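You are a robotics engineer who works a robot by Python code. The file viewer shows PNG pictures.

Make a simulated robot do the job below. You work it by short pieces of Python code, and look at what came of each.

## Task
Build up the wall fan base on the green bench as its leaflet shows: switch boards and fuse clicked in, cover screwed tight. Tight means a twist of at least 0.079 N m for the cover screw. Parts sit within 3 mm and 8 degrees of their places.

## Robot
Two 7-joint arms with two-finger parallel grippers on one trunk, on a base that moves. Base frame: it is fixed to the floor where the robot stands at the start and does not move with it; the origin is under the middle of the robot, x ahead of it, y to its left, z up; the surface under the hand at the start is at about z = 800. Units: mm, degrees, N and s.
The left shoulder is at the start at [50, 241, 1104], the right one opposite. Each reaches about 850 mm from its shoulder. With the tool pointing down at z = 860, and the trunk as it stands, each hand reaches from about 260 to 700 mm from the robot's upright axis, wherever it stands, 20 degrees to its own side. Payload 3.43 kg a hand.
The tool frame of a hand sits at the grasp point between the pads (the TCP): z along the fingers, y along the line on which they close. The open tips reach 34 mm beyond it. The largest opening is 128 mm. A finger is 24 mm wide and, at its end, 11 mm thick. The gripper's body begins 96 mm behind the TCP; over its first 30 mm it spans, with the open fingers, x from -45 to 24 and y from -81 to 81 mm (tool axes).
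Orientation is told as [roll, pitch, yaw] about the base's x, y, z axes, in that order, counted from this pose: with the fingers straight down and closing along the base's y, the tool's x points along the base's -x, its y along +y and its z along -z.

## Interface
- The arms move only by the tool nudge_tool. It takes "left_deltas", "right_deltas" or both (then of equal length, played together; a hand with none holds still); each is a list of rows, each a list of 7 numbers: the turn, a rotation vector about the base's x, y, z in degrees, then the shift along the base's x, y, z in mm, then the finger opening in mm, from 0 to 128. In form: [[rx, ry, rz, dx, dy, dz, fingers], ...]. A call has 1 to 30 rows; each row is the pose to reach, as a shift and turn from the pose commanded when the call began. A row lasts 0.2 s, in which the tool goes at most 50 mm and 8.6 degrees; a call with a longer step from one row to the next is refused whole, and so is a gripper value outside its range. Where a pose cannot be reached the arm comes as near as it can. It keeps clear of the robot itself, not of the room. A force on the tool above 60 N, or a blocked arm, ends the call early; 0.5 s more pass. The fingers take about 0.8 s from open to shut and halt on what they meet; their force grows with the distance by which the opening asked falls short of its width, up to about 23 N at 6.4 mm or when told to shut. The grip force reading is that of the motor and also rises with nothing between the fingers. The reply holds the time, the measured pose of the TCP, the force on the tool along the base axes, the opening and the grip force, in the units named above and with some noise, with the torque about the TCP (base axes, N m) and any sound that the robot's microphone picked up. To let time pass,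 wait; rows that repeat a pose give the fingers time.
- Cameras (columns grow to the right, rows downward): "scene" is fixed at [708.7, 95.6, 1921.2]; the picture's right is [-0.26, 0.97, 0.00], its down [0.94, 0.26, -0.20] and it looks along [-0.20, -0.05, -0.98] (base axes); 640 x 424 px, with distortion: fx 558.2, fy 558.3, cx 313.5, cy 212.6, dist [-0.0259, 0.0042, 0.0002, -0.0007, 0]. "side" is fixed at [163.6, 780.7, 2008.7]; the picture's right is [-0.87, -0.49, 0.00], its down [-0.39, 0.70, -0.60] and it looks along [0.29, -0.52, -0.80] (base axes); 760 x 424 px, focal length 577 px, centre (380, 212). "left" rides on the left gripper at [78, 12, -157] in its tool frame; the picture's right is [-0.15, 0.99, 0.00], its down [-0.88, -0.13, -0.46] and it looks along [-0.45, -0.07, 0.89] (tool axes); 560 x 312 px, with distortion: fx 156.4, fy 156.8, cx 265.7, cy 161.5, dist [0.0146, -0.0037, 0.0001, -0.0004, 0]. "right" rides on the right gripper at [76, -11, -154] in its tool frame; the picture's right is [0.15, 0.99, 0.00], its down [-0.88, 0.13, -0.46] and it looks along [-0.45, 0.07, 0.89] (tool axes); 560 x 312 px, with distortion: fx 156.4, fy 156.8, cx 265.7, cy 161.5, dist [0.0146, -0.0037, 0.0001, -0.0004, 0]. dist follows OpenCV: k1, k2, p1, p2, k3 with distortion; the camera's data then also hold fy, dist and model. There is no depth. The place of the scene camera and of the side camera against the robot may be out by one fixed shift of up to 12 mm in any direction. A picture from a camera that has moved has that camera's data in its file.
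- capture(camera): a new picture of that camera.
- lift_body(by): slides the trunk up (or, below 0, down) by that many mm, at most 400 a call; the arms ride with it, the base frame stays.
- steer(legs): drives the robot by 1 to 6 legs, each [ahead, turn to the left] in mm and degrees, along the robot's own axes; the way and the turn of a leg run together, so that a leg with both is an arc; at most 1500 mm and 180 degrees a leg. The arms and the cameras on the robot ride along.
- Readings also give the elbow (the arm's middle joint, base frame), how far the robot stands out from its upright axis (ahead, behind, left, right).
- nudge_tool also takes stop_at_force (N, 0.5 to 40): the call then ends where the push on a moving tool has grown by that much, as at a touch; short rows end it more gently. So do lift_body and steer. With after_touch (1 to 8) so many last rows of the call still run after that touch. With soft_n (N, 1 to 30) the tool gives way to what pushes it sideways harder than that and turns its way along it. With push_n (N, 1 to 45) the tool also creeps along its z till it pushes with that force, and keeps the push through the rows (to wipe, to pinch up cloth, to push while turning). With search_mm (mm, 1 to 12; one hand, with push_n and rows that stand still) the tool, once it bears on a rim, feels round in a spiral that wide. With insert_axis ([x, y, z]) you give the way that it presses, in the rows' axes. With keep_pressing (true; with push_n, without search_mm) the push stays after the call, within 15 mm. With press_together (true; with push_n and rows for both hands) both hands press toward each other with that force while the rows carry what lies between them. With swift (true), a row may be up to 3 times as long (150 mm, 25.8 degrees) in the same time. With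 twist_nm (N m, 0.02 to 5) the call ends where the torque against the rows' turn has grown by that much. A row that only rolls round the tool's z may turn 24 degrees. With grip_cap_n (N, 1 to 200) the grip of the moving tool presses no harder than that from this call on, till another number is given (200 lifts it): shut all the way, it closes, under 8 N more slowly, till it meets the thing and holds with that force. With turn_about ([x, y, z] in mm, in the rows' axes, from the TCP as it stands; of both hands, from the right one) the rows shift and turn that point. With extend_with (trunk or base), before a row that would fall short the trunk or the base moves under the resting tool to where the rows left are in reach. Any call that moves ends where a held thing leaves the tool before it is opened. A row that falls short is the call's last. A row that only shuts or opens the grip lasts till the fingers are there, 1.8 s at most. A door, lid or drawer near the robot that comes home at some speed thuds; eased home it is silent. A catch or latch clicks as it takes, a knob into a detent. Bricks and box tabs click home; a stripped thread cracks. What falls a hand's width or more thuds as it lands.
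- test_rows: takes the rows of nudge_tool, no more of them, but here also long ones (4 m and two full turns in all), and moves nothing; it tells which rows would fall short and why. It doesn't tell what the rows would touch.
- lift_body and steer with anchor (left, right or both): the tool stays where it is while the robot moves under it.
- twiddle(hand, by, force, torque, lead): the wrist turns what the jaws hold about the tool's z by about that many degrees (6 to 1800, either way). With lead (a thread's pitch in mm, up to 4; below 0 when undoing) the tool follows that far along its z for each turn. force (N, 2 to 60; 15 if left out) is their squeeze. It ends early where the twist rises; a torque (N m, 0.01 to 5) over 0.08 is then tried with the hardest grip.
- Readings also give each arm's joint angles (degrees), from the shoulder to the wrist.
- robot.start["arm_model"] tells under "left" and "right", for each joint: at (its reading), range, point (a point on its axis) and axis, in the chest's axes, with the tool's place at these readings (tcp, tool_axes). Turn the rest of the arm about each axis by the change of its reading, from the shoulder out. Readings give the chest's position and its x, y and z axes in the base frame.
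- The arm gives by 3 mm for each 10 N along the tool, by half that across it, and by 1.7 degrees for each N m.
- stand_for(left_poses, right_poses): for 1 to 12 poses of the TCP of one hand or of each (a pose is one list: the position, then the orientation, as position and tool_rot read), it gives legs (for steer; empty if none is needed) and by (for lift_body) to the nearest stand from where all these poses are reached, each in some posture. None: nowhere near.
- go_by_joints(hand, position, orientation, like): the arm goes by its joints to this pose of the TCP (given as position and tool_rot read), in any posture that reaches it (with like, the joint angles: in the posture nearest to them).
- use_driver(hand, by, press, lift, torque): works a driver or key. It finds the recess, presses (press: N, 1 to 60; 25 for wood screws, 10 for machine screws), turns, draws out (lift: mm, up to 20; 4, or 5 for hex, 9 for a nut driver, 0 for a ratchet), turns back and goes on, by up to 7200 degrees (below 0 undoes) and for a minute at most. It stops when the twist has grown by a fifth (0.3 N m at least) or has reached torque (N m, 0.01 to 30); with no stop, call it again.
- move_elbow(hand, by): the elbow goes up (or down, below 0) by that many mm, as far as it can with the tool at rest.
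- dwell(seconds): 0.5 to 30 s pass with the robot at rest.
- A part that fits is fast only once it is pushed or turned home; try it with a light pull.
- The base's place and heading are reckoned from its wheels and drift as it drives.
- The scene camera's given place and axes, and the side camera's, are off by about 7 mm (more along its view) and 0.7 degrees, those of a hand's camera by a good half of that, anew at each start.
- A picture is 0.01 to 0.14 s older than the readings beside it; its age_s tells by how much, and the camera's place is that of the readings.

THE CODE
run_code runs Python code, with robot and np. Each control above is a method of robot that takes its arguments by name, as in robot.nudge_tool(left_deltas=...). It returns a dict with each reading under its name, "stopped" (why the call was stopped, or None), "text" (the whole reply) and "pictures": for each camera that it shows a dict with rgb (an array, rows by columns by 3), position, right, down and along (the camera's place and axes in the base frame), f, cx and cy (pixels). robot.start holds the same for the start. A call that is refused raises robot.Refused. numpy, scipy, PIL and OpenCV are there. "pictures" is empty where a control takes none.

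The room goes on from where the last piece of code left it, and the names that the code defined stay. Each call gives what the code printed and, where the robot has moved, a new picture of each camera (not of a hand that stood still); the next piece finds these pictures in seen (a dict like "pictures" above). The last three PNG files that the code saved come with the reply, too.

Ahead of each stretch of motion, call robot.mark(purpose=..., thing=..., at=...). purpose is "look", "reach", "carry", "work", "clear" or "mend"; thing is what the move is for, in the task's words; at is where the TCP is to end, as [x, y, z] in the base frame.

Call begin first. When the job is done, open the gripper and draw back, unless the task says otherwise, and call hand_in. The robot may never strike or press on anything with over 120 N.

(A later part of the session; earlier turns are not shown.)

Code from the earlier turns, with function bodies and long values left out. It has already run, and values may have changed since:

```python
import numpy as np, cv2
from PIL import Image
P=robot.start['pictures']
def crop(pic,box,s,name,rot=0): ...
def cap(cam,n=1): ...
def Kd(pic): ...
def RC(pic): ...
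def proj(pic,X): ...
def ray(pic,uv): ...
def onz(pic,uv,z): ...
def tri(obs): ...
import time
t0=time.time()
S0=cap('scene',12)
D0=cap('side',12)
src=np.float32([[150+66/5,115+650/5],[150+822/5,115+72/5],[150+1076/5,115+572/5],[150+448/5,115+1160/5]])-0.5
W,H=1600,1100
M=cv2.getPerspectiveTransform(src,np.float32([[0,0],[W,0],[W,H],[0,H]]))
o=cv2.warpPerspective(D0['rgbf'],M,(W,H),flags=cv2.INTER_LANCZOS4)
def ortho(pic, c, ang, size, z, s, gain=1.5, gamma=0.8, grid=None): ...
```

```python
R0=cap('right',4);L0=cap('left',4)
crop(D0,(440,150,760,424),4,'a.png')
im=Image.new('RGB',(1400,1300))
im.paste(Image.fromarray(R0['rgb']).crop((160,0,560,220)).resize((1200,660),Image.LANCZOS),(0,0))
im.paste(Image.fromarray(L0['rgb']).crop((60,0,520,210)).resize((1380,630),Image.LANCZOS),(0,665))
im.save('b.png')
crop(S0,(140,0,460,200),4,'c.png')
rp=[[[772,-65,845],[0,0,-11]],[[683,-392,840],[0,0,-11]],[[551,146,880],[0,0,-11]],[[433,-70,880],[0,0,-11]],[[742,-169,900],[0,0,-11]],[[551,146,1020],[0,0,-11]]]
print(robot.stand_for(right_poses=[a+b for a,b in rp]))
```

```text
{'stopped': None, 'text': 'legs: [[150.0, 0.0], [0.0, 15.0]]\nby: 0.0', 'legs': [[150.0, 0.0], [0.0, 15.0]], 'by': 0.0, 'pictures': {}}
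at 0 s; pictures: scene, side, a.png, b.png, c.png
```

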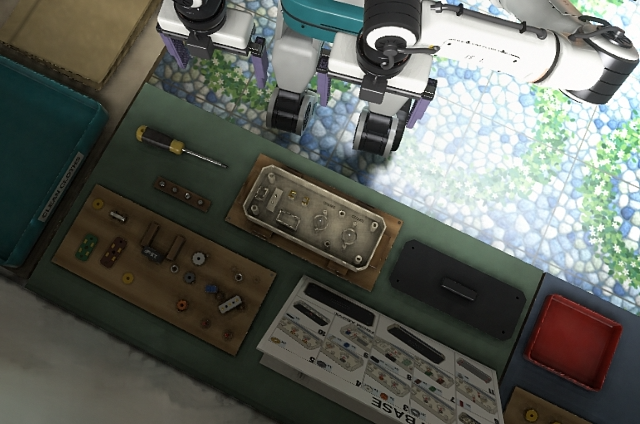

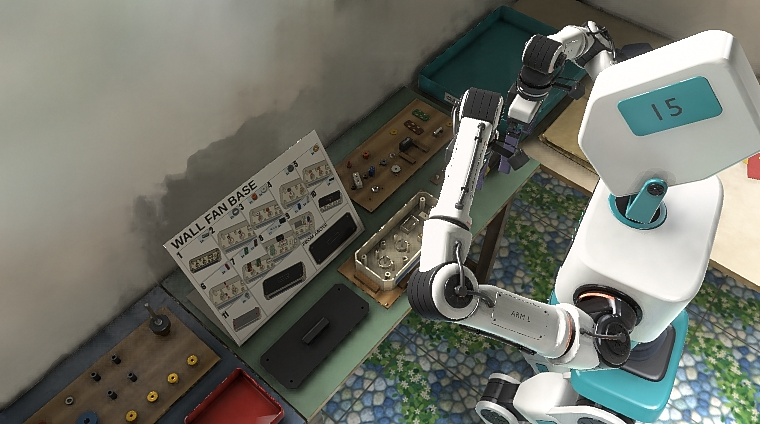

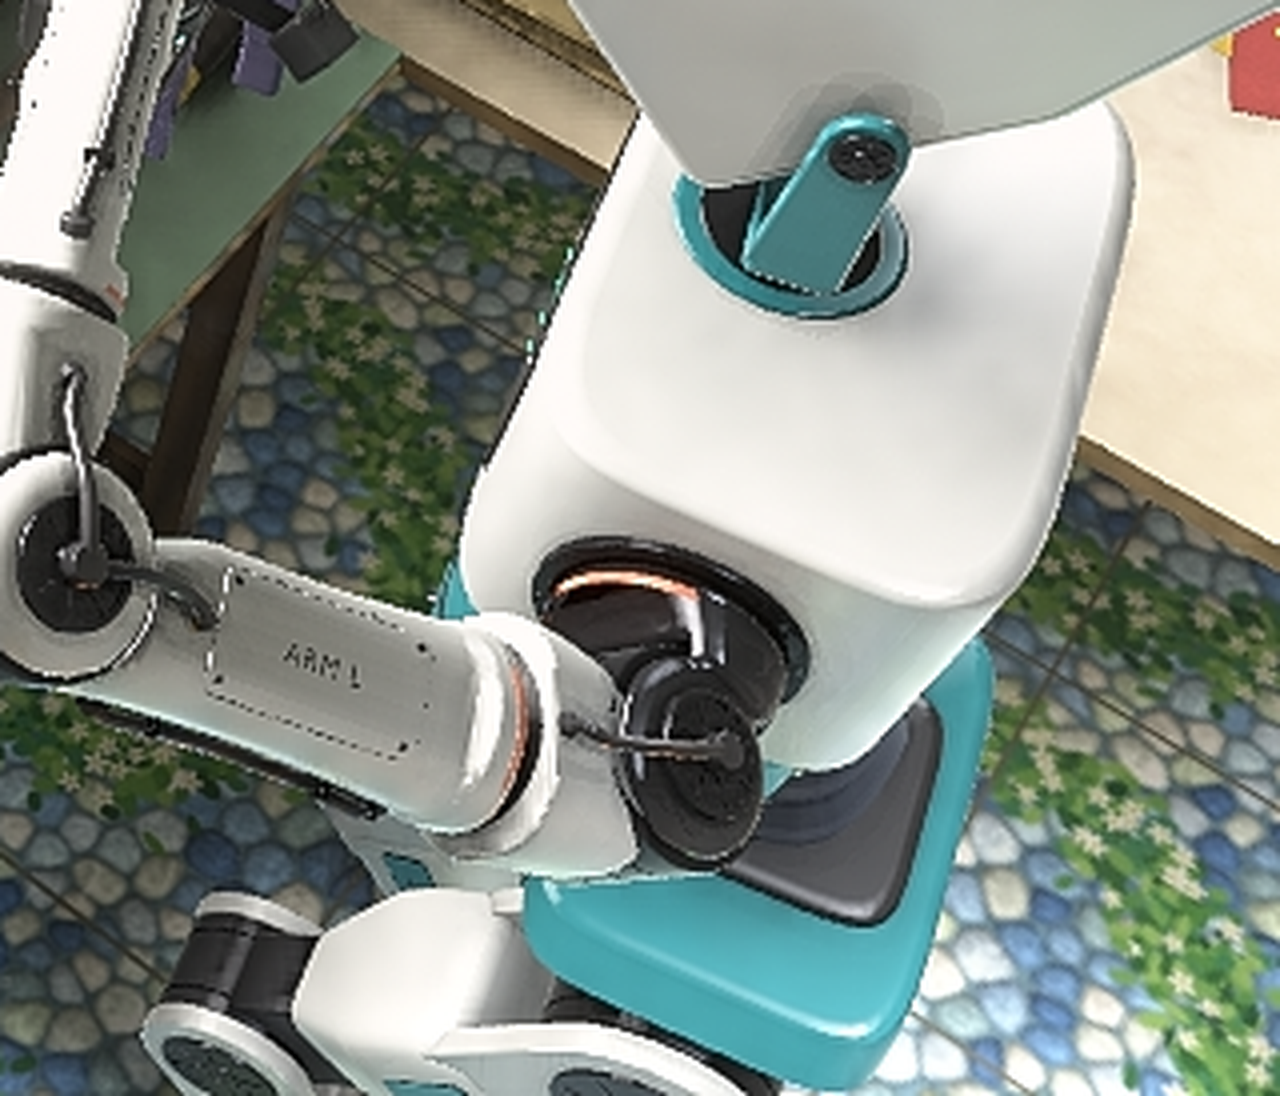

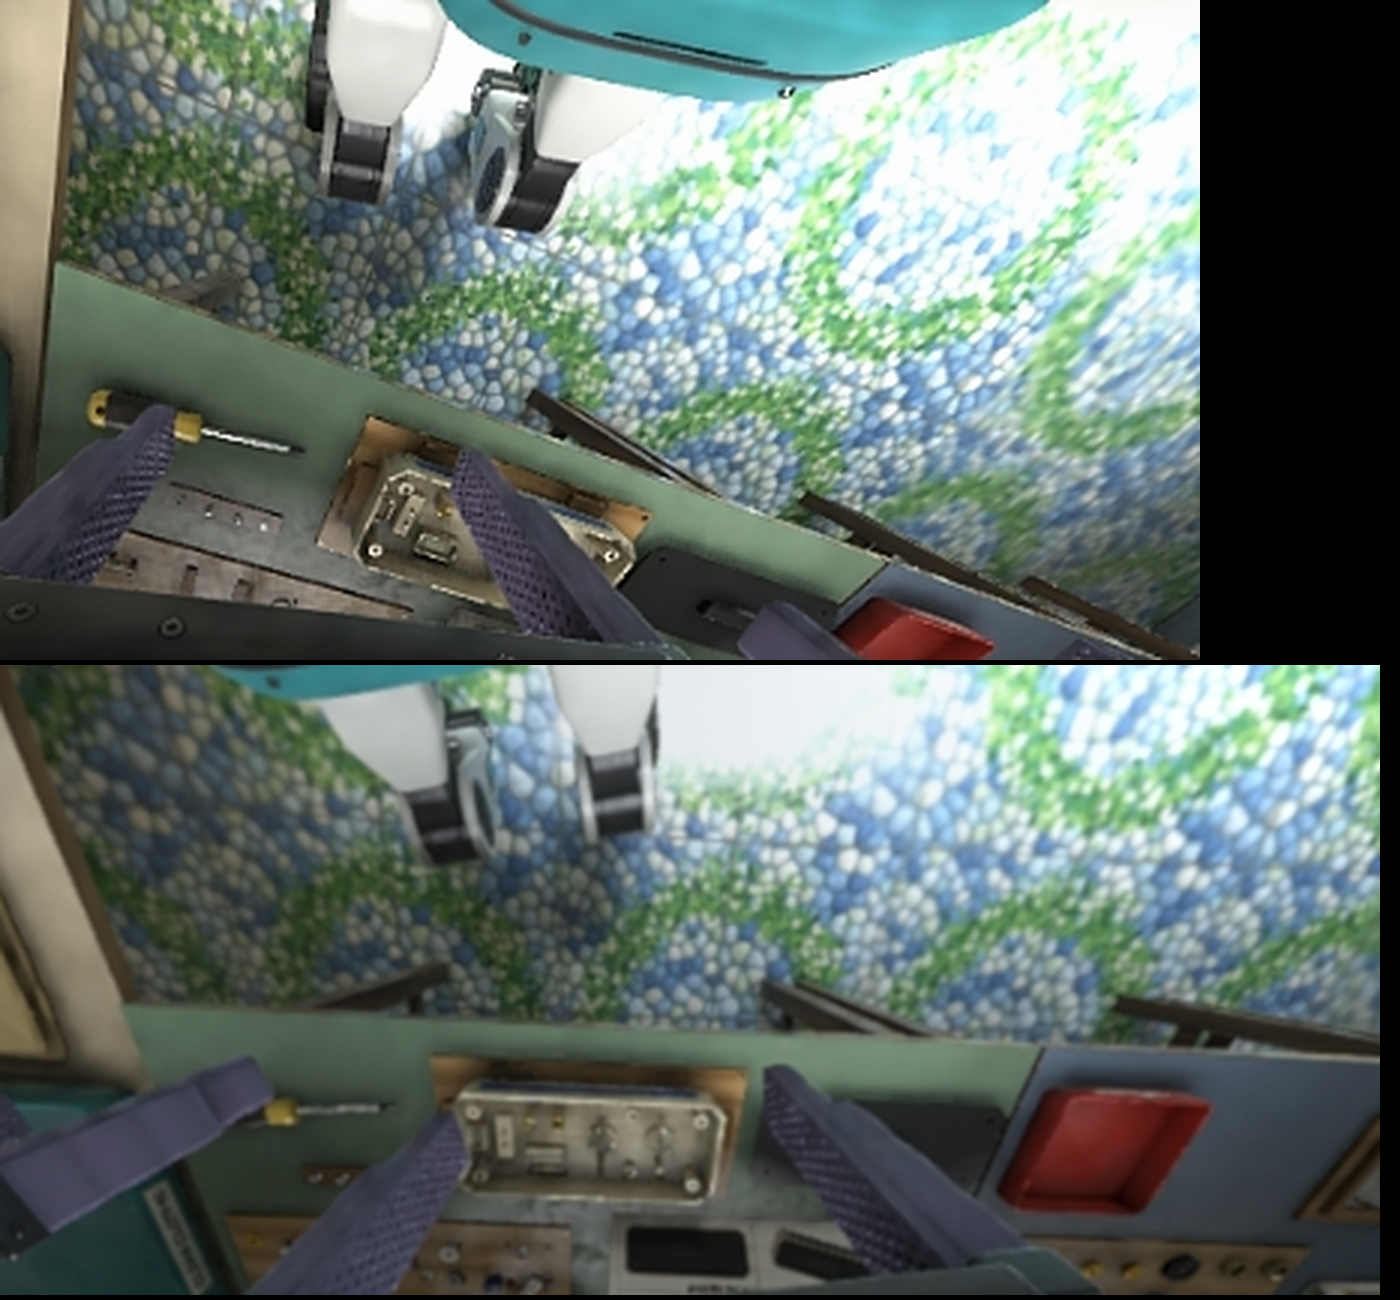

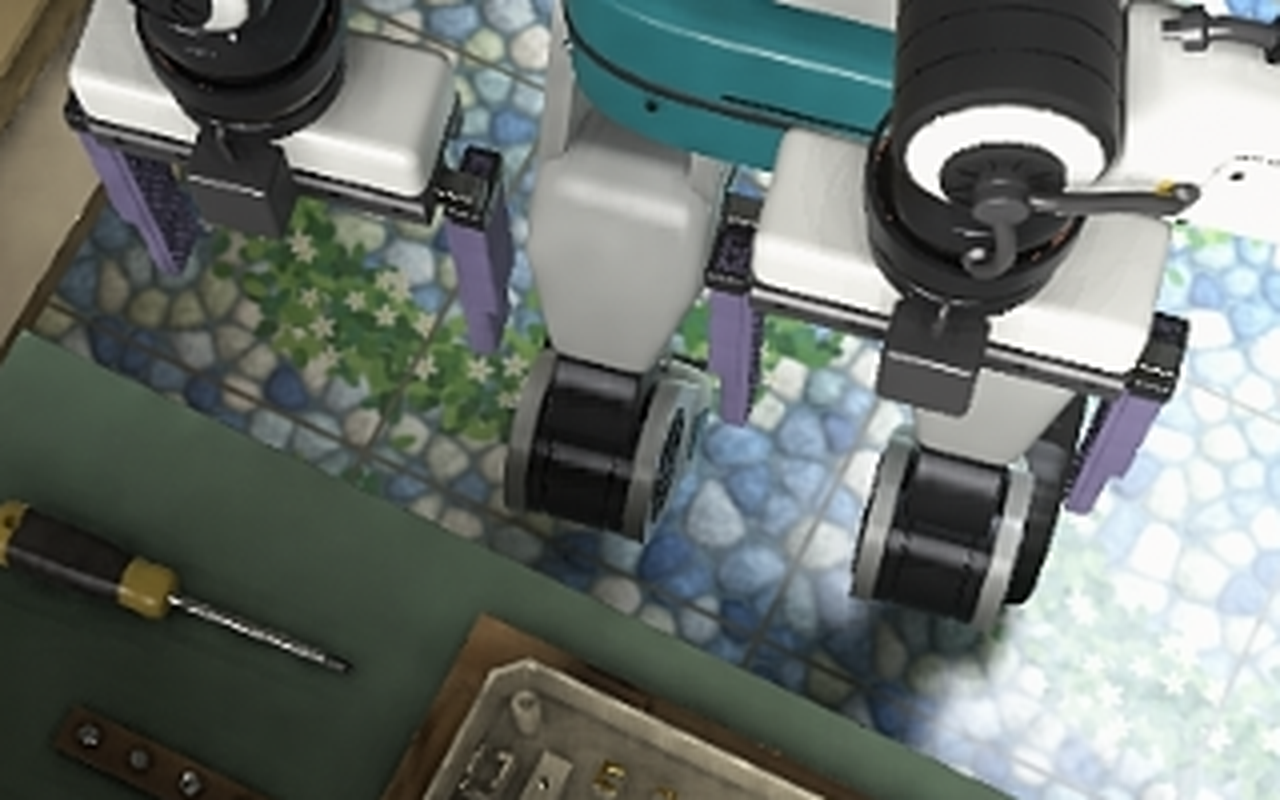

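```python
def px(x,y,x0,y0,s): return np.array([x0+x/s-.5,y0+y/s-.5])
Rr=lambda x,y:px(x,y,160,0,3); Ll=lambda x,y:px(x,y-665,60,0,3); Sc=lambda x,y:px(x,y,140,0,4)
print('teal dot R',tri([(R0,Rr(524,38)),(L0,Ll(275,683)),(S0,Sc(652,106))]))
print('knee R',tri([(R0,Rr(358,180)),(L0,Ll(447,840)),(S0,Sc(585,470))]))
print('knee L',tri([(R0,Rr(530,205)),(L0,Ll(618,812)),(S0,Sc(950,560))]))
print('bench corner',tri([(R0,Rr(56,263)),(L0,Ll(125,1004)),(S0,Sc(26,333))]))
print('bench corner L',tri([(R0,Rr(890,560)),(L0,Ll(1043,1046)),(S0,np.array([544,272.]))]))
print('leg L foot',tri([(R0,Rr(535,395)),(L0,Ll(768,988))]))
print('leg R foot',tri([(R0,Rr(232,280)),(L0,Ll(443,970))]))
from scipy.spatial.transform import Rotation as Rot
AM=robot.start['arm_model']
def fk(h,q,full=False):
    m=AM[h]; R=np.eye(3);t=np.zeros(3);pts=[]
    for i in range(7):
        a=np.array(m['axis'][i]);a=a/np.linalg.norm(a);p=np.array(m['point'][i])
        Ri=Rot.from_rotvec(a*np.radians(q[i]-m['at'][i])).as_matrix()
        pts.append(R@p+t)
        t=R@(p-Ri@p)+t; R=R@Ri
    out=(R@np.array(m['tcp'])+t, R@np.array(m['tool_axes']).T)
    return out+(pts,) if full else out
RD=np.diag([-1.,1,-1])
def rpy2R(r): return Rot.from_euler('xyz',r,degrees=True).as_matrix()@RD
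from scipy.optimize import least_squares
def ik(h,p,R,q0=None):
    m=AM[h];lo,hi=np.array(m['range']).T
    q0=np.clip(m['at'] if q0 is None else q0,lo+.01,hi-.01)
    def f(q):
        a,B=fk(h,q); return np.r_[a-p,Rot.from_matrix(B@R.T).as_rotvec()*300,(q-q0)*0.003]
    s=least_squares(f,q0,bounds=(lo,hi)); return s.x,np.linalg.norm(s.fun[:6])
T={'led':(772,-65,850),'green':(683,-392,840),'boss':(551,146,880),'bossN':(433,-70,880),'drv':(413,-330,830),'scr':(505,-270,850),'sp1':(508,115,860),'bossdrv':(551,146,1020),'bossNdrv':(433,-70,1020),'ledup':(772,-65,920)}
for (x0,hd) in [(150,15),(170,0),(150,8),(130,15)]:
    print(x0,hd)
    Rb=Rot.from_euler('z',hd,degrees=True).as_matrix()
    for k,p in T.items():
        q,e=ik('right',Rb.T@(np.array(p)-[x0,0,1104]),Rb.T@rpy2R([0,0,-11]))
        print('  ',k,q.round(0),round(e,1))
```

```text
teal dot R (array([141.9372345 , -80.67743197, 906.44130276]), [array([ 2.1, -5.7]), array([1.7, 4.6]), array([0.1, 0.3])])
knee R (array([ 165.04119535, -131.69932835,  448.7859698 ]), [array([-0. , -1.6]), array([1. , 2.2]), array([ 0.2, -1.1])])
knee L (array([158.27010186, 127.54538177, 425.77764228]), [array([ 0.5, -0.8]), array([0.7, 0.5]), array([-1.4,  0. ])])
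bench corner (array([ 300.55030333, -387.08392373,  803.60669096]), [array([-1.5, -1.4]), array([1.3, 1.3]), array([ 1.1, -0.2])])
bench corner L (array([477.55852585, 522.26387024, 790.66349228]), [array([2.6, 0.3]), array([-3.5,  0.3]), array([1.6, 0.8])])
leg L foot (array([536.91628253, 487.11818595, -70.07634738]), [array([ 0.2, -0.4]), array([-0. ,  0.4])])
leg R foot (array([ 361.48143595, -373.93122882,  -41.40876699]), [array([ 0.1, -0.6]), array([0.1, 0.6])])
150 15
   led [  86.   30.  -86.   66.  -94.   90. -119.] 0.0
   green [  81.   82.  -85.   91.  -91.   86. -145.] 0.0
   boss [ 89.   6. -86.  88. -91.  93. -73.] 0.0
   bossN [ 83.  43. -80. 144. -89.  97. -54.] 0.0
   drv [   2.  139.  -49.  144.  -77.   28. -134.] 27.7
   scr [  84.   94.  -88.  139.  -93.   87. -109.] 0.0
   sp1 [ 85.  11. -87. 102. -94.  93. -64.] 0.0
   bossdrv [104.   4. -79.  81. -78. 104. -75.] 0.0
   bossNdrv [107.  41. -70. 134. -58. 102. -55.] 0.0
   ledup [  93.   30.  -84.   65.  -91.   97. -119.] 0.0
170 0
   led [  88.    4.  -90.   45.  -92.   89. -129.] 0.0
   green [  83.   58.  -84.   82.  -94.   89. -145.] 0.0
   boss [ 91. -13. -89.  75. -89.  91. -82.] 0.0
   bossN [ 85.  26. -83. 134. -90.  97. -61.] 0.0
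   drv [  -9.  119.  -14.  144.  -90.   54. -117.] 8.6
   scr [  80.   70.  -83.  132.  -94.   91. -107.] 0.0
   sp1 [ 88.  -7. -89.  90. -92.  91. -72.] 0.0
   bossdrv [107. -15. -80.  67. -77. 102. -85.] 0.0
   bossNdrv [106.  25. -71. 126. -63. 101. -63.] 0.0
   ledup [  94.    4.  -87.   43.  -89.   95. -129.] 0.0
150 8
   led [  87.   17.  -88.   53.  -93.   89. -125.] 0.0
   green [  82.   69.  -84.   85.  -93.   88. -145.] 0.0
   boss [ 90.  -3. -88.  80. -91.  92. -78.] 0.0
   bossN [ 84.  35. -81. 138. -90.  97. -59.] 0.0
   drv [  -5.  134.  -31.  144.  -82.   35. -123.] 14.4
   scr [  81.   81.  -85.  134.  -93.   88. -108.] 0.0
   sp1 [ 86.   3. -88.  95. -93.  92. -69.] 0.0
   bossdrv [105.  -5. -80.  72. -78. 103. -81.] 0.0
   bossNdrv [106.  34. -71. 129. -62. 102. -61.] 0.0
   ledup [  94.   16.  -86.   52.  -90.   96. -125.] 0.0
130 15
   led [  87.   27.  -87.   58.  -93.   90. -123.] 0.0
   green [  81.   78.  -85.   85.  -92.   87. -147.] 0.0
   boss [ 89.   6. -87.  84. -91.  93. -76.] 0.0
   bossN [ 83.  44. -80. 140. -89.  97. -58.] 0.0
   drv [   1.  138.  -45.  144.  -80.   30. -128.] 14.9
   scr [  83.   91.  -87.  135.  -93.   87. -110.] 0.0
   sp1 [ 86.  12. -87.  98. -94.  93. -67.] 0.0
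   bossdrv [104.   4. -80.  77. -79. 104. -79.] 0.0
   bossNdrv [105.  42. -70. 131. -61. 104. -59.] 0.0
   ledup [  93.   27.  -85.   57.  -91.   97. -124.] 0.0
at 0 s; pictures: none, as the robot has not moved
```

```python
robot.mark(purpose='reach',thing='parts tray and fan base',at=[505,-104,1076])
r=robot.steer(legs=[[145,8]])
print(r['text'])
```

```text
t: 1.6
left_position: [492.5, 154.2, 1130.8]
left_tool_rot: [0.0, 0.0, 8.2]
left_force: [0.8, 0.4, 1.1]
left_wrist_torque: [-0.04, 0.0, -0.02]
left_opening: 128.1
left_grasp_force: 0.0
left_joint angles: [122.4, 26.9, -79.9, 97.1, 123.5, -108.9, 78.6]
left_elbow: [384.0, 412.7, 1260.7]
right_position: [503.9, -101.3, 1075.6]
right_tool_rot: [0.0, 0.1, 8.3]
right_force: [0.0, 0.2, 0.2]
right_wrist_torque: [0.0, -0.04, -0.02]
right_opening: 128.0
right_grasp_force: 0.0
right_joint angles: [105.0, 39.9, -64.9, 114.7, -62.7, 115.2, -96.3]
right_elbow: [494.0, -369.5, 1177.4]
trunk travel left (down, up): [-275.0, 126.0]
robot x, y, heading: [146.6, 12.4, 8.0]
stands out: [406.0, 280.0, 426.0, 494.0]
chest position: [147.2, 10.3, 1102.7]
chest axes: [[0.9896, 0.1435, -0.0002], [-0.1435, 0.9896, 0.0], [0.0002, 0.0, 1.0]]
at 2 s; pictures: scene, right, left, side
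```

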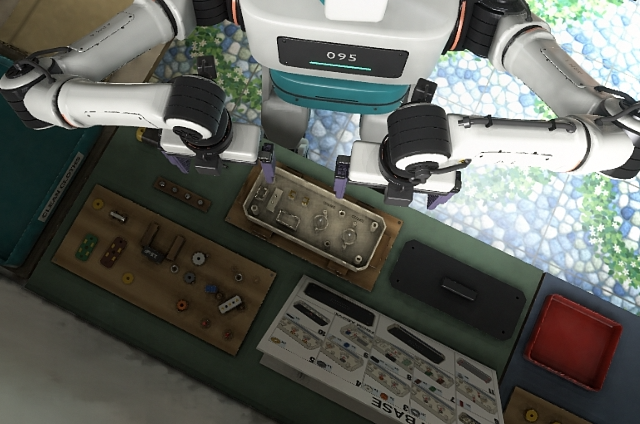

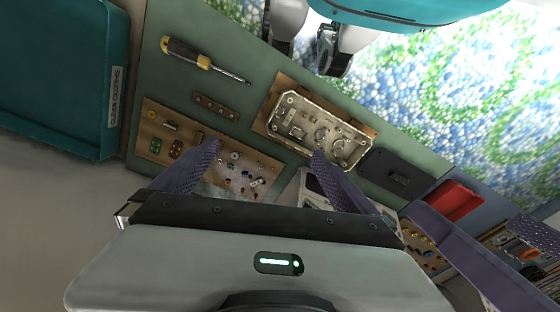

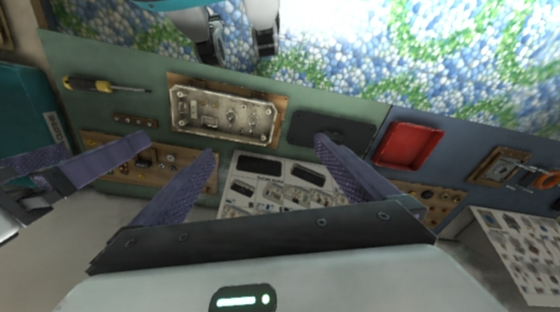

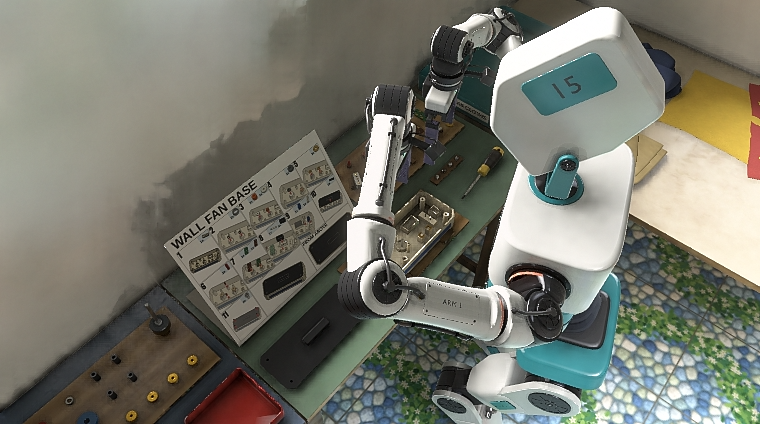

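```python
R1=cap('right',4);L1=cap('left',4)
for i in range(4):
    q=robot.capture(camera='right'); p=q['pictures']['right']; print(p['position'],p['along'],p['right'], list(q.keys()))
Sd=lambda x,y:px(x,y,150,115,5); Sb=lambda x,y:px(x,y,40,110,4)
print('leaf TR',tri([(S0,Sb(866,953)),(D0,Sd(822,72))]))
print('leaf BR',tri([(S0,Sb(1056,660)),(D0,Sd(1076,572))]))
print('leaf BL',tri([(S0,px(1400-122,820-265,240,260,5)),(D0,Sd(448,1160))]))
print('tray c',tri([(S0,Sb(946,655)),(D0,px(372,1145,330,85,9))]))
print('tray c2',tri([(S0,Sb(47,602)),(D0,px(778,118,330,85,9))]))
print('white',tri([(S0,Sb(634,594)),(D0,px(595,753,330,85,9))]))
print('gray',tri([(S0,Sb(598,669)),(D0,px(485,688,330,85,9))]))
print('orange',tri([(S0,Sb(567,780)),(D0,px(323,614,330,85,9))]))
print('brass',tri([(S0,Sb(352,673)),(D0,px(576,420,330,85,9))]))
print('boss',tri([(S0,Sb(857,393)),(D0,px(833,1025,330,85,9))]))
crop(R1,(120,20,440,210),5,'a.png');crop(L1,(120,50,440,230),5,'b.png')
```

```text
[ 429.4 -121.3 1231.4] [ 0.4371  0.1323 -0.8896] [-0.2877  0.9577  0.0011] ['stopped', 'text', 'taken', 'pictures']
[ 429.4 -121.3 1231.4] [ 0.4371  0.1323 -0.8896] [-0.2877  0.9577  0.0011] ['stopped', 'text', 'taken', 'pictures']
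[ 429.4 -121.3 1231.4] [ 0.4371  0.1323 -0.8896] [-0.2877  0.9577  0.0011] ['stopped', 'text', 'taken', 'pictures']
[ 429.4 -121.3 1231.4] [ 0.4371  0.1323 -0.8896] [-0.2877  0.9577  0.0011] ['stopped', 'text', 'taken', 'pictures']
leaf TR (array([ 760.64140966,   20.06699198, 1047.42554995]), [array([0.7, 1.7]), array([ 1.2, -0.2])])
leaf BR (array([611.98742983,  50.0260512 , 783.91588834]), [array([0.8, 1.9]), array([ 1.6, -0.3])])
leaf BL (array([696.62595387, 466.97660325, 782.14338708]), [array([1.3, 2.5]), array([ 2.4, -0.2])])
tray c (array([624.51405233,  -4.30882831, 786.53839469]), [array([0.9, 1.9]), array([ 1.6, -0.3])])
tray c2 (array([ 720.09697691, -454.77957897,  787.75215803]), [array([1.2, 2.2]), array([ 1.6, -0.6])])
white (array([ 636.81912332, -165.03730739,  793.13796576]), [array([0.9, 1.9]), array([ 1.5, -0.4])])
gray (array([ 678.20496501, -170.34251332,  795.40587962]), [array([1. , 2.1]), array([ 1.6, -0.4])])
orange (array([ 734.65061046, -167.0407866 ,  802.19733435]), [array([0.9, 2. ]), array([ 1.5, -0.4])])
brass (array([ 712.37603682, -292.4274447 ,  788.10454854]), [array([0.9, 1.8]), array([ 1.3, -0.4])])
boss (array([513.7504781 , -79.21126074, 829.68805562]), [array([0.9, 2. ]), array([ 1.6, -0.5])])
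at 2 s; pictures: a.png, b.png
```

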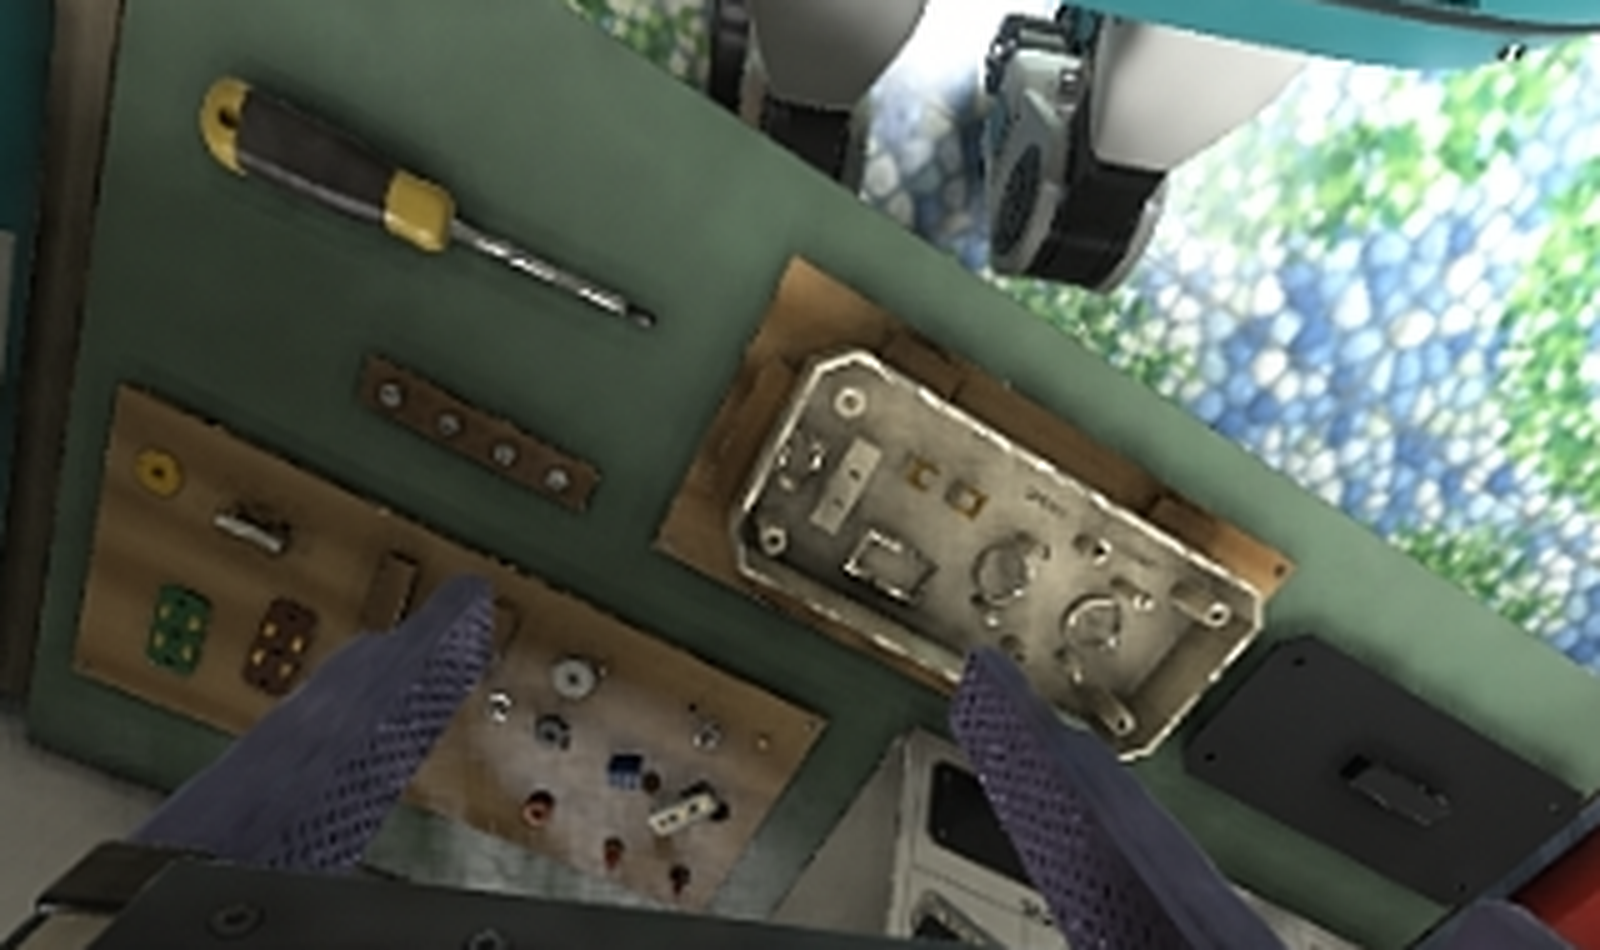

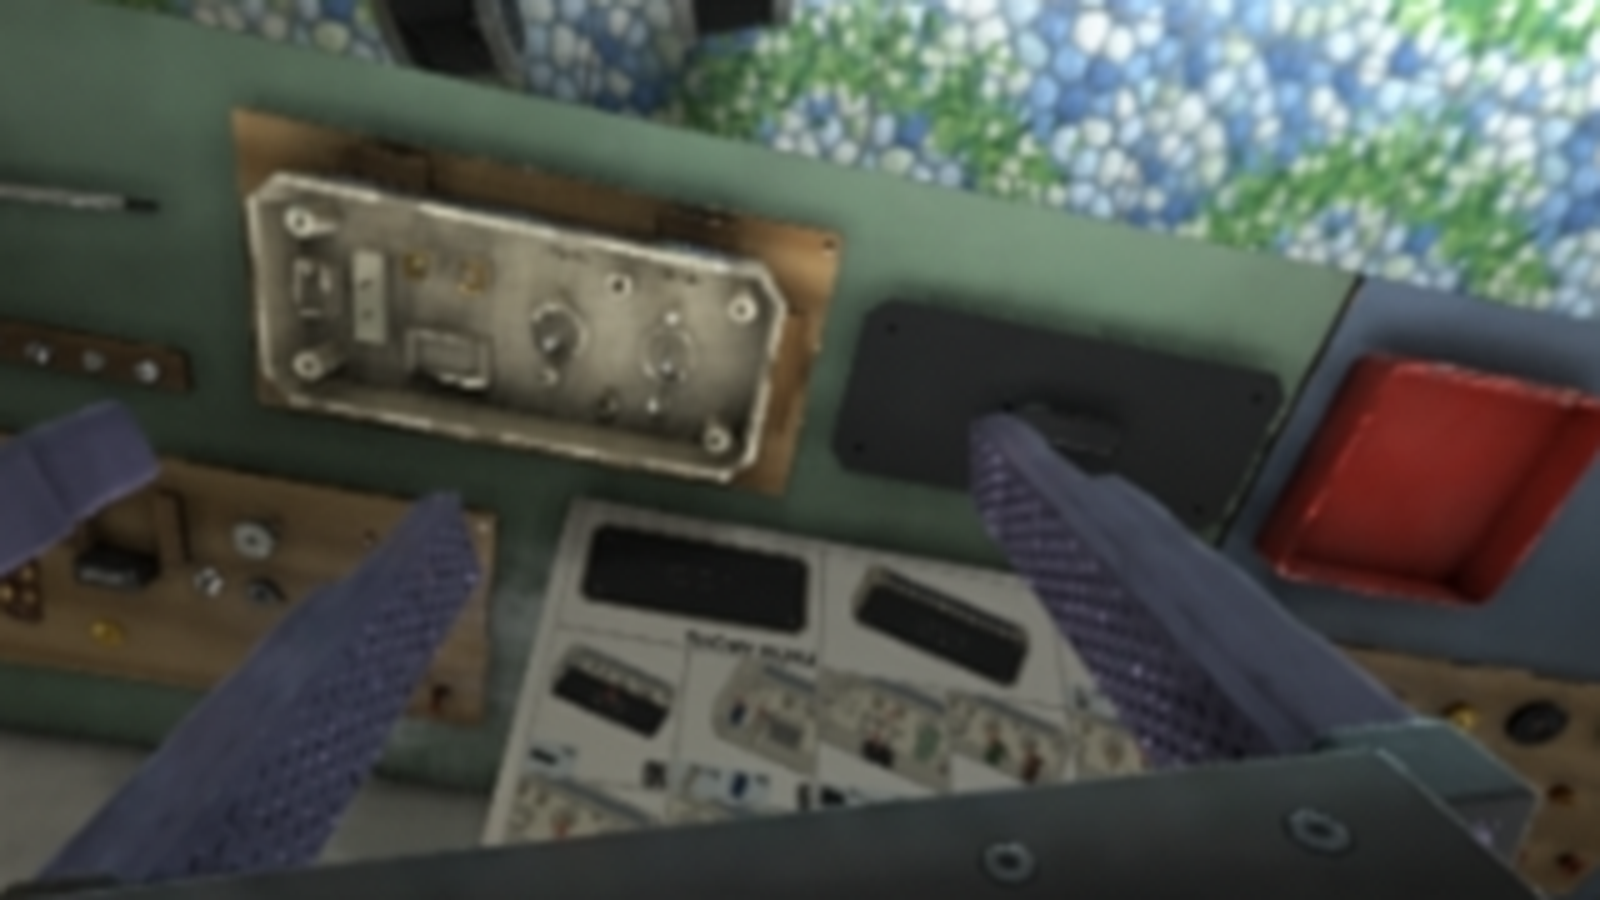

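```python
from scipy.interpolate import CubicSpline, PchipInterpolator
ST={'last':r}
CMD={h:{'p':np.array(r[h+'_position'],float),'R':rpy2R(r[h+'_tool_rot']),'g':128.0} for h in('left','right')}
VIEWS=[]
def sync(h,r=None):
    r=r or ST['last']; CMD[h]['p']=np.array(r[h+'_position'],float); CMD[h]['R']=rpy2R(r[h+'_tool_rot'])
def brief(r,hs=('right',)):
    s='t=%.1f stopped=%s'%(r['t'],r['stopped'])
    for h in hs:
        s+='\n %s p=%s rot=%s F=%s T=%s open=%s grip=%s q=%s'%(h,r[h+'_position'],r[h+'_tool_rot'],r[h+'_force'],r[h+'_wrist_torque'],r[h+'_opening'],r[h+'_grasp_force'],np.round(r[h+'_joint angles']).astype(int).tolist())
    known=('t:','left_','right_','trunk','robot x','stands','chest')
    ex=[l for l in r['text'].split('\n') if not l.startswith(known) or 'mean' in l]
    if ex: s+='\n | '+' | '.join(ex)
    print(s)
def plan(h,wps,R=None,g=None,v=220,w=38,n=None,blend=25,gspan=(0,0.7),rspan=(0,0.9)):
    c=CMD[h]; pts=[c['p']]+[np.array(p,float) for p in wps]
    # polyline with rounded corners
    dense=[pts[0]]
    for i in range(1,len(pts)-1):
        a,b,d=pts[i-1],pts[i],pts[i+1]
        la,ld=np.linalg.norm(a-b),np.linalg.norm(d-b)
        if la<1e-6 or ld<1e-6: continue
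        s0=b+(a-b)/la*min(blend,la/2); s1=b+(d-b)/ld*min(blend,ld/2)
        for t in np.linspace(0,1,12): dense.append((1-t)**2*s0+2*t*(1-t)*b+t*t*s1)
    dense.append(pts[-1]); dense=np.array(dense)
    s=np.r_[0,np.cumsum(np.linalg.norm(np.diff(dense,axis=0),axis=1))]; Lg=s[-1]
    R=c['R'] if R is None else R; g=c['g'] if g is None else g
    rv=Rot.from_matrix(R@c['R'].T).as_rotvec(degrees=True)
    if n is None: n=int(np.ceil(max(2,Lg*1.5/(v*.2),np.linalg.norm(rv)*1.5/(w*.2)/(rspan[1]-rspan[0]))))
    n=min(n,30)
    sm=lambda t:(lambda u:u*u*(3-2*u))(np.clip(t,0,1))
    rows=[]
    for i in range(1,n+1):
        t=i/n; u=sm(t)*Lg
        p=np.array([np.interp(u,s+np.arange(len(s))*1e-9,dense[:,k]) for k in range(3)])
        rr=rv*sm((t-rspan[0])/(rspan[1]-rspan[0]))
        gg=c['g']+(g-c['g'])*np.clip((t-gspan[0])/(gspan[1]-gspan[0]),0,1)
        rows.append([*rr,*(p-c['p']),gg])
    return np.array(rows)
def run(left=None,right=None,quiet=False,**kw):
    a={}
    if left is not None: a['left_deltas']=np.round(left,3).tolist()
    if right is not None: a['right_deltas']=np.round(right,3).tolist()
    r=robot.nudge_tool(**a,**kw); ST['last']=r
    hs=[]
    for h,rows in(('left',left),('right',right)):
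        if rows is None: continue
        hs.append(h); l=np.array(rows[-1],float); c=CMD[h]
        c['p']=c['p']+l[3:6]; c['R']=Rot.from_rotvec(l[:3],degrees=True).as_matrix()@c['R']; c['g']=l[6]
        if r['stopped'] or any(k in kw for k in('push_n','soft_n','turn_about')): sync(h,r)
    if not quiet: brief(r,hs)
    return r
def view(h='right',n=3,tag=''):
    p=cap(h,n); r=ST['last']; p['tcp']=np.array(r[h+'_position'],float); p['Rt']=rpy2R(r[h+'_tool_rot']); p['open']=r[h+'_opening']
    p['cmd']=CMD[h]['p'].copy(); p['cmdR']=CMD[h]['R'].copy(); p['hand']=h; p['tag']=tag; VIEWS.append(p); return p
R1.update(tcp=np.array(r['right_position']),Rt=rpy2R(r['right_tool_rot']),open=128,hand='right',tag='R1');VIEWS.append(R1)
YAW=-11.0
Rw=lambda yaw=YAW: rpy2R([0,0,yaw])
Lr=plan('left',[[530,430,1020]],Rw(),50,n=12)
Rr_=plan('right',[[640,-78,930]],Rw(),45,n=12)
print(robot.test_rows(left_deltas=Lr.tolist(),right_deltas=Rr_.tolist())['text'])
robot.mark(purpose='reach',thing='first steel ring',at=[640,-78,930])
r=run(Lr,Rr_)
V=view(tag='ringA hover')
crop(V,(130,20,430,210),5,'a.png')
```

```text
every row is in reach
t=4.6 stopped=None
 left p=[531.0, 431.4, 1018.7] rot=[0.1, 0.0, -11.1] F=[0.2, -0.6, 0.6] T=[-0.01, 0.0, -0.01] open=49.9 grip=0.1 q=[114, 64, -93, 98, 103, -106, 16]
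 right p=[639.5, -76.9, 931.6] rot=[-0.1, -0.1, -10.9] F=[-0.8, 0.2, -0.1] T=[-0.04, -0.01, 0.0] open=45.2 grip=0.1 q=[98, 36, -89, 96, -83, 95, -100]
 | left joints allow a turn about the tool's z of: [190.0, -160.0] | right joints allow a turn about the tool's z of: [270.0, -70.0]
at 5 s; pictures: scene, right, left, side, a.png
```

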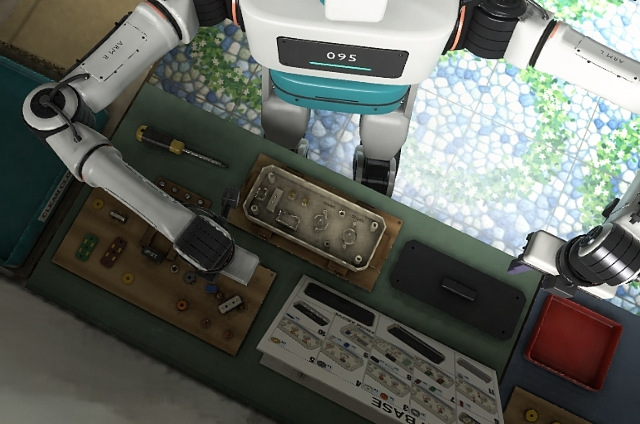

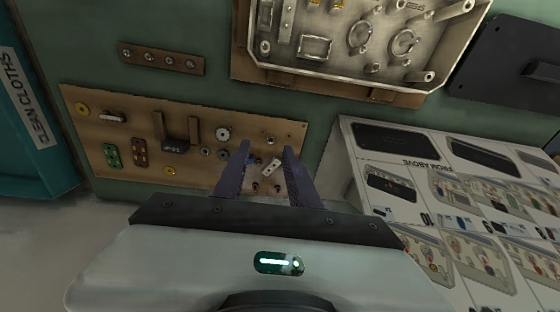

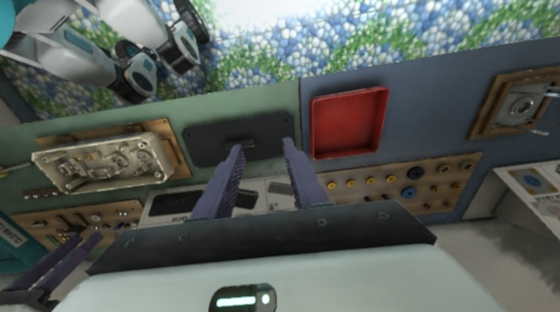

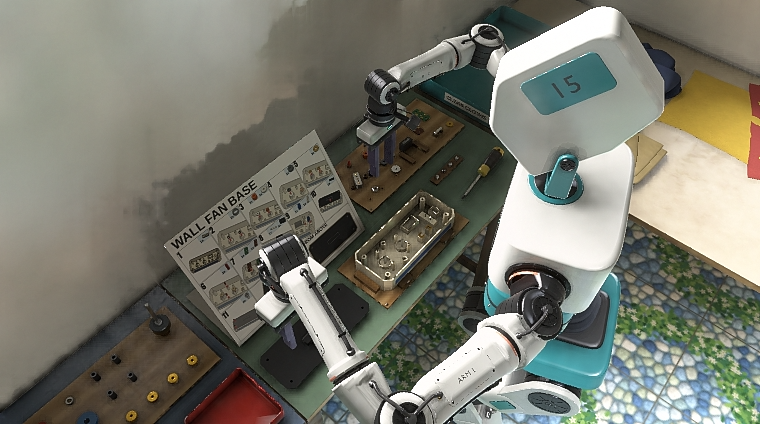

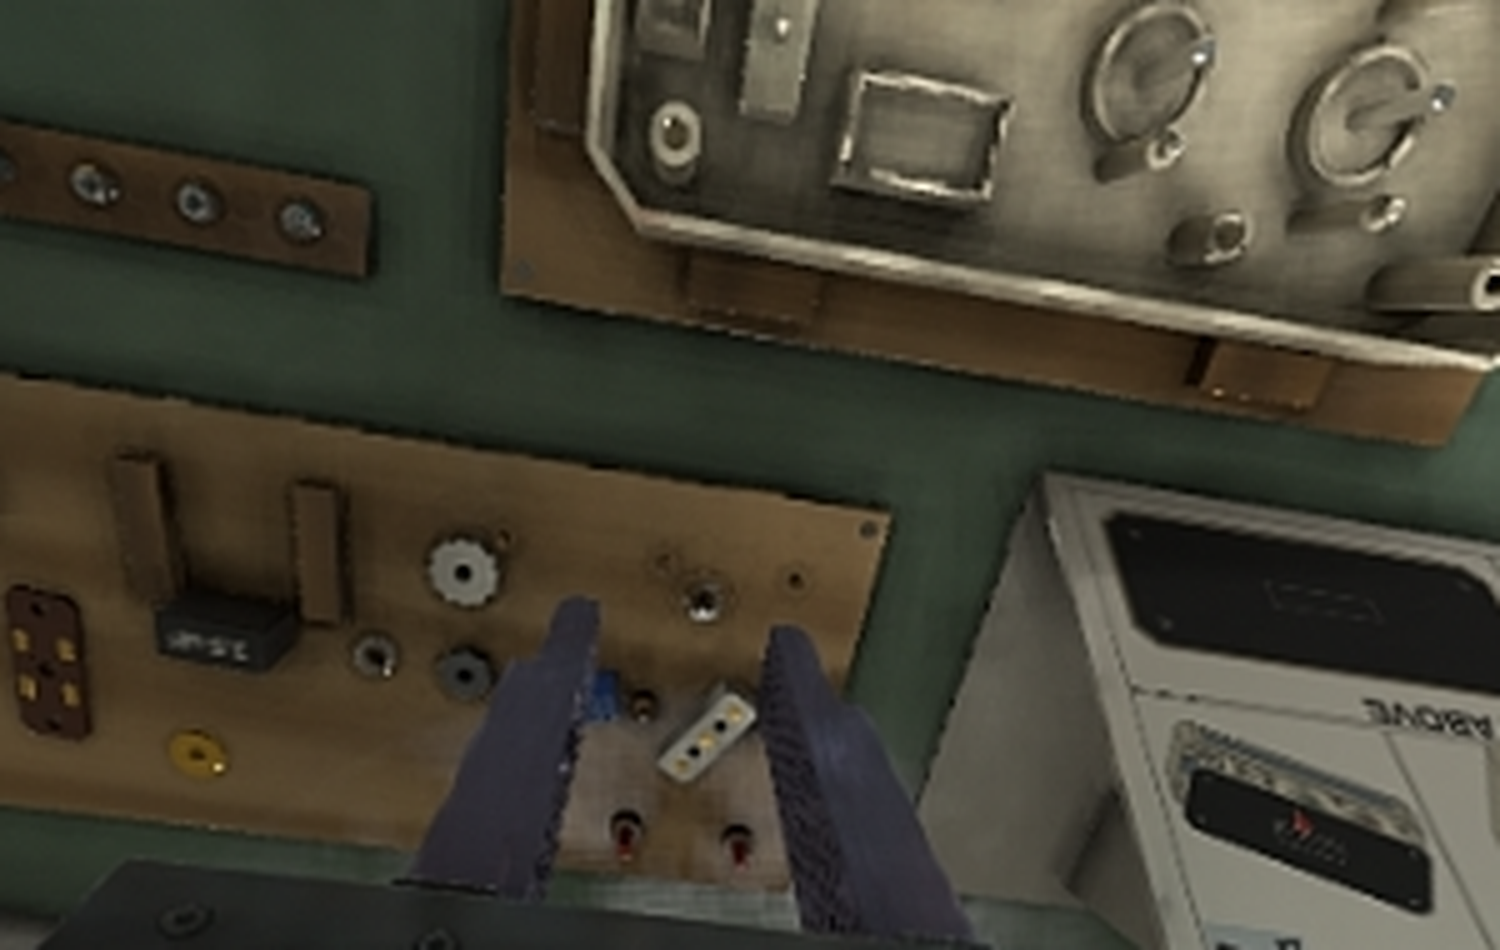

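```python
V2=V=view(n=10,tag='ringA hover')
def planeview(pic,O,U,W,s,gain=1.8):
    lu,lw=np.linalg.norm(U),np.linalg.norm(W)
    u,w=np.meshgrid(np.arange(int(lu*s))/s/lu,np.arange(int(lw*s))/s/lw)
    X=np.array(O)+u[...,None]*U+w[...,None]*W
    uv=proj(pic,X).astype(np.float32)
    im=cv2.remap(pic['rgbf'],uv[...,0],uv[...,1],cv2.INTER_CUBIC)
    return (np.clip(im*gain/255,0,1)**.85*255).astype(np.uint8)
TR=np.array([760,20,1060.]);BR=np.array([612,50,797.]);BL=np.array([697,467,797.])
Image.fromarray(planeview(V,TR+BL-BR,BR-BL,BR-TR,3.8)).save('a.png')
crop(V,(220,0,500,110),6,'b.png')
crop(V,(60,70,320,200),6,'c.png')
```

```text
at 5 s; pictures: a.png, b.png, c.png
```

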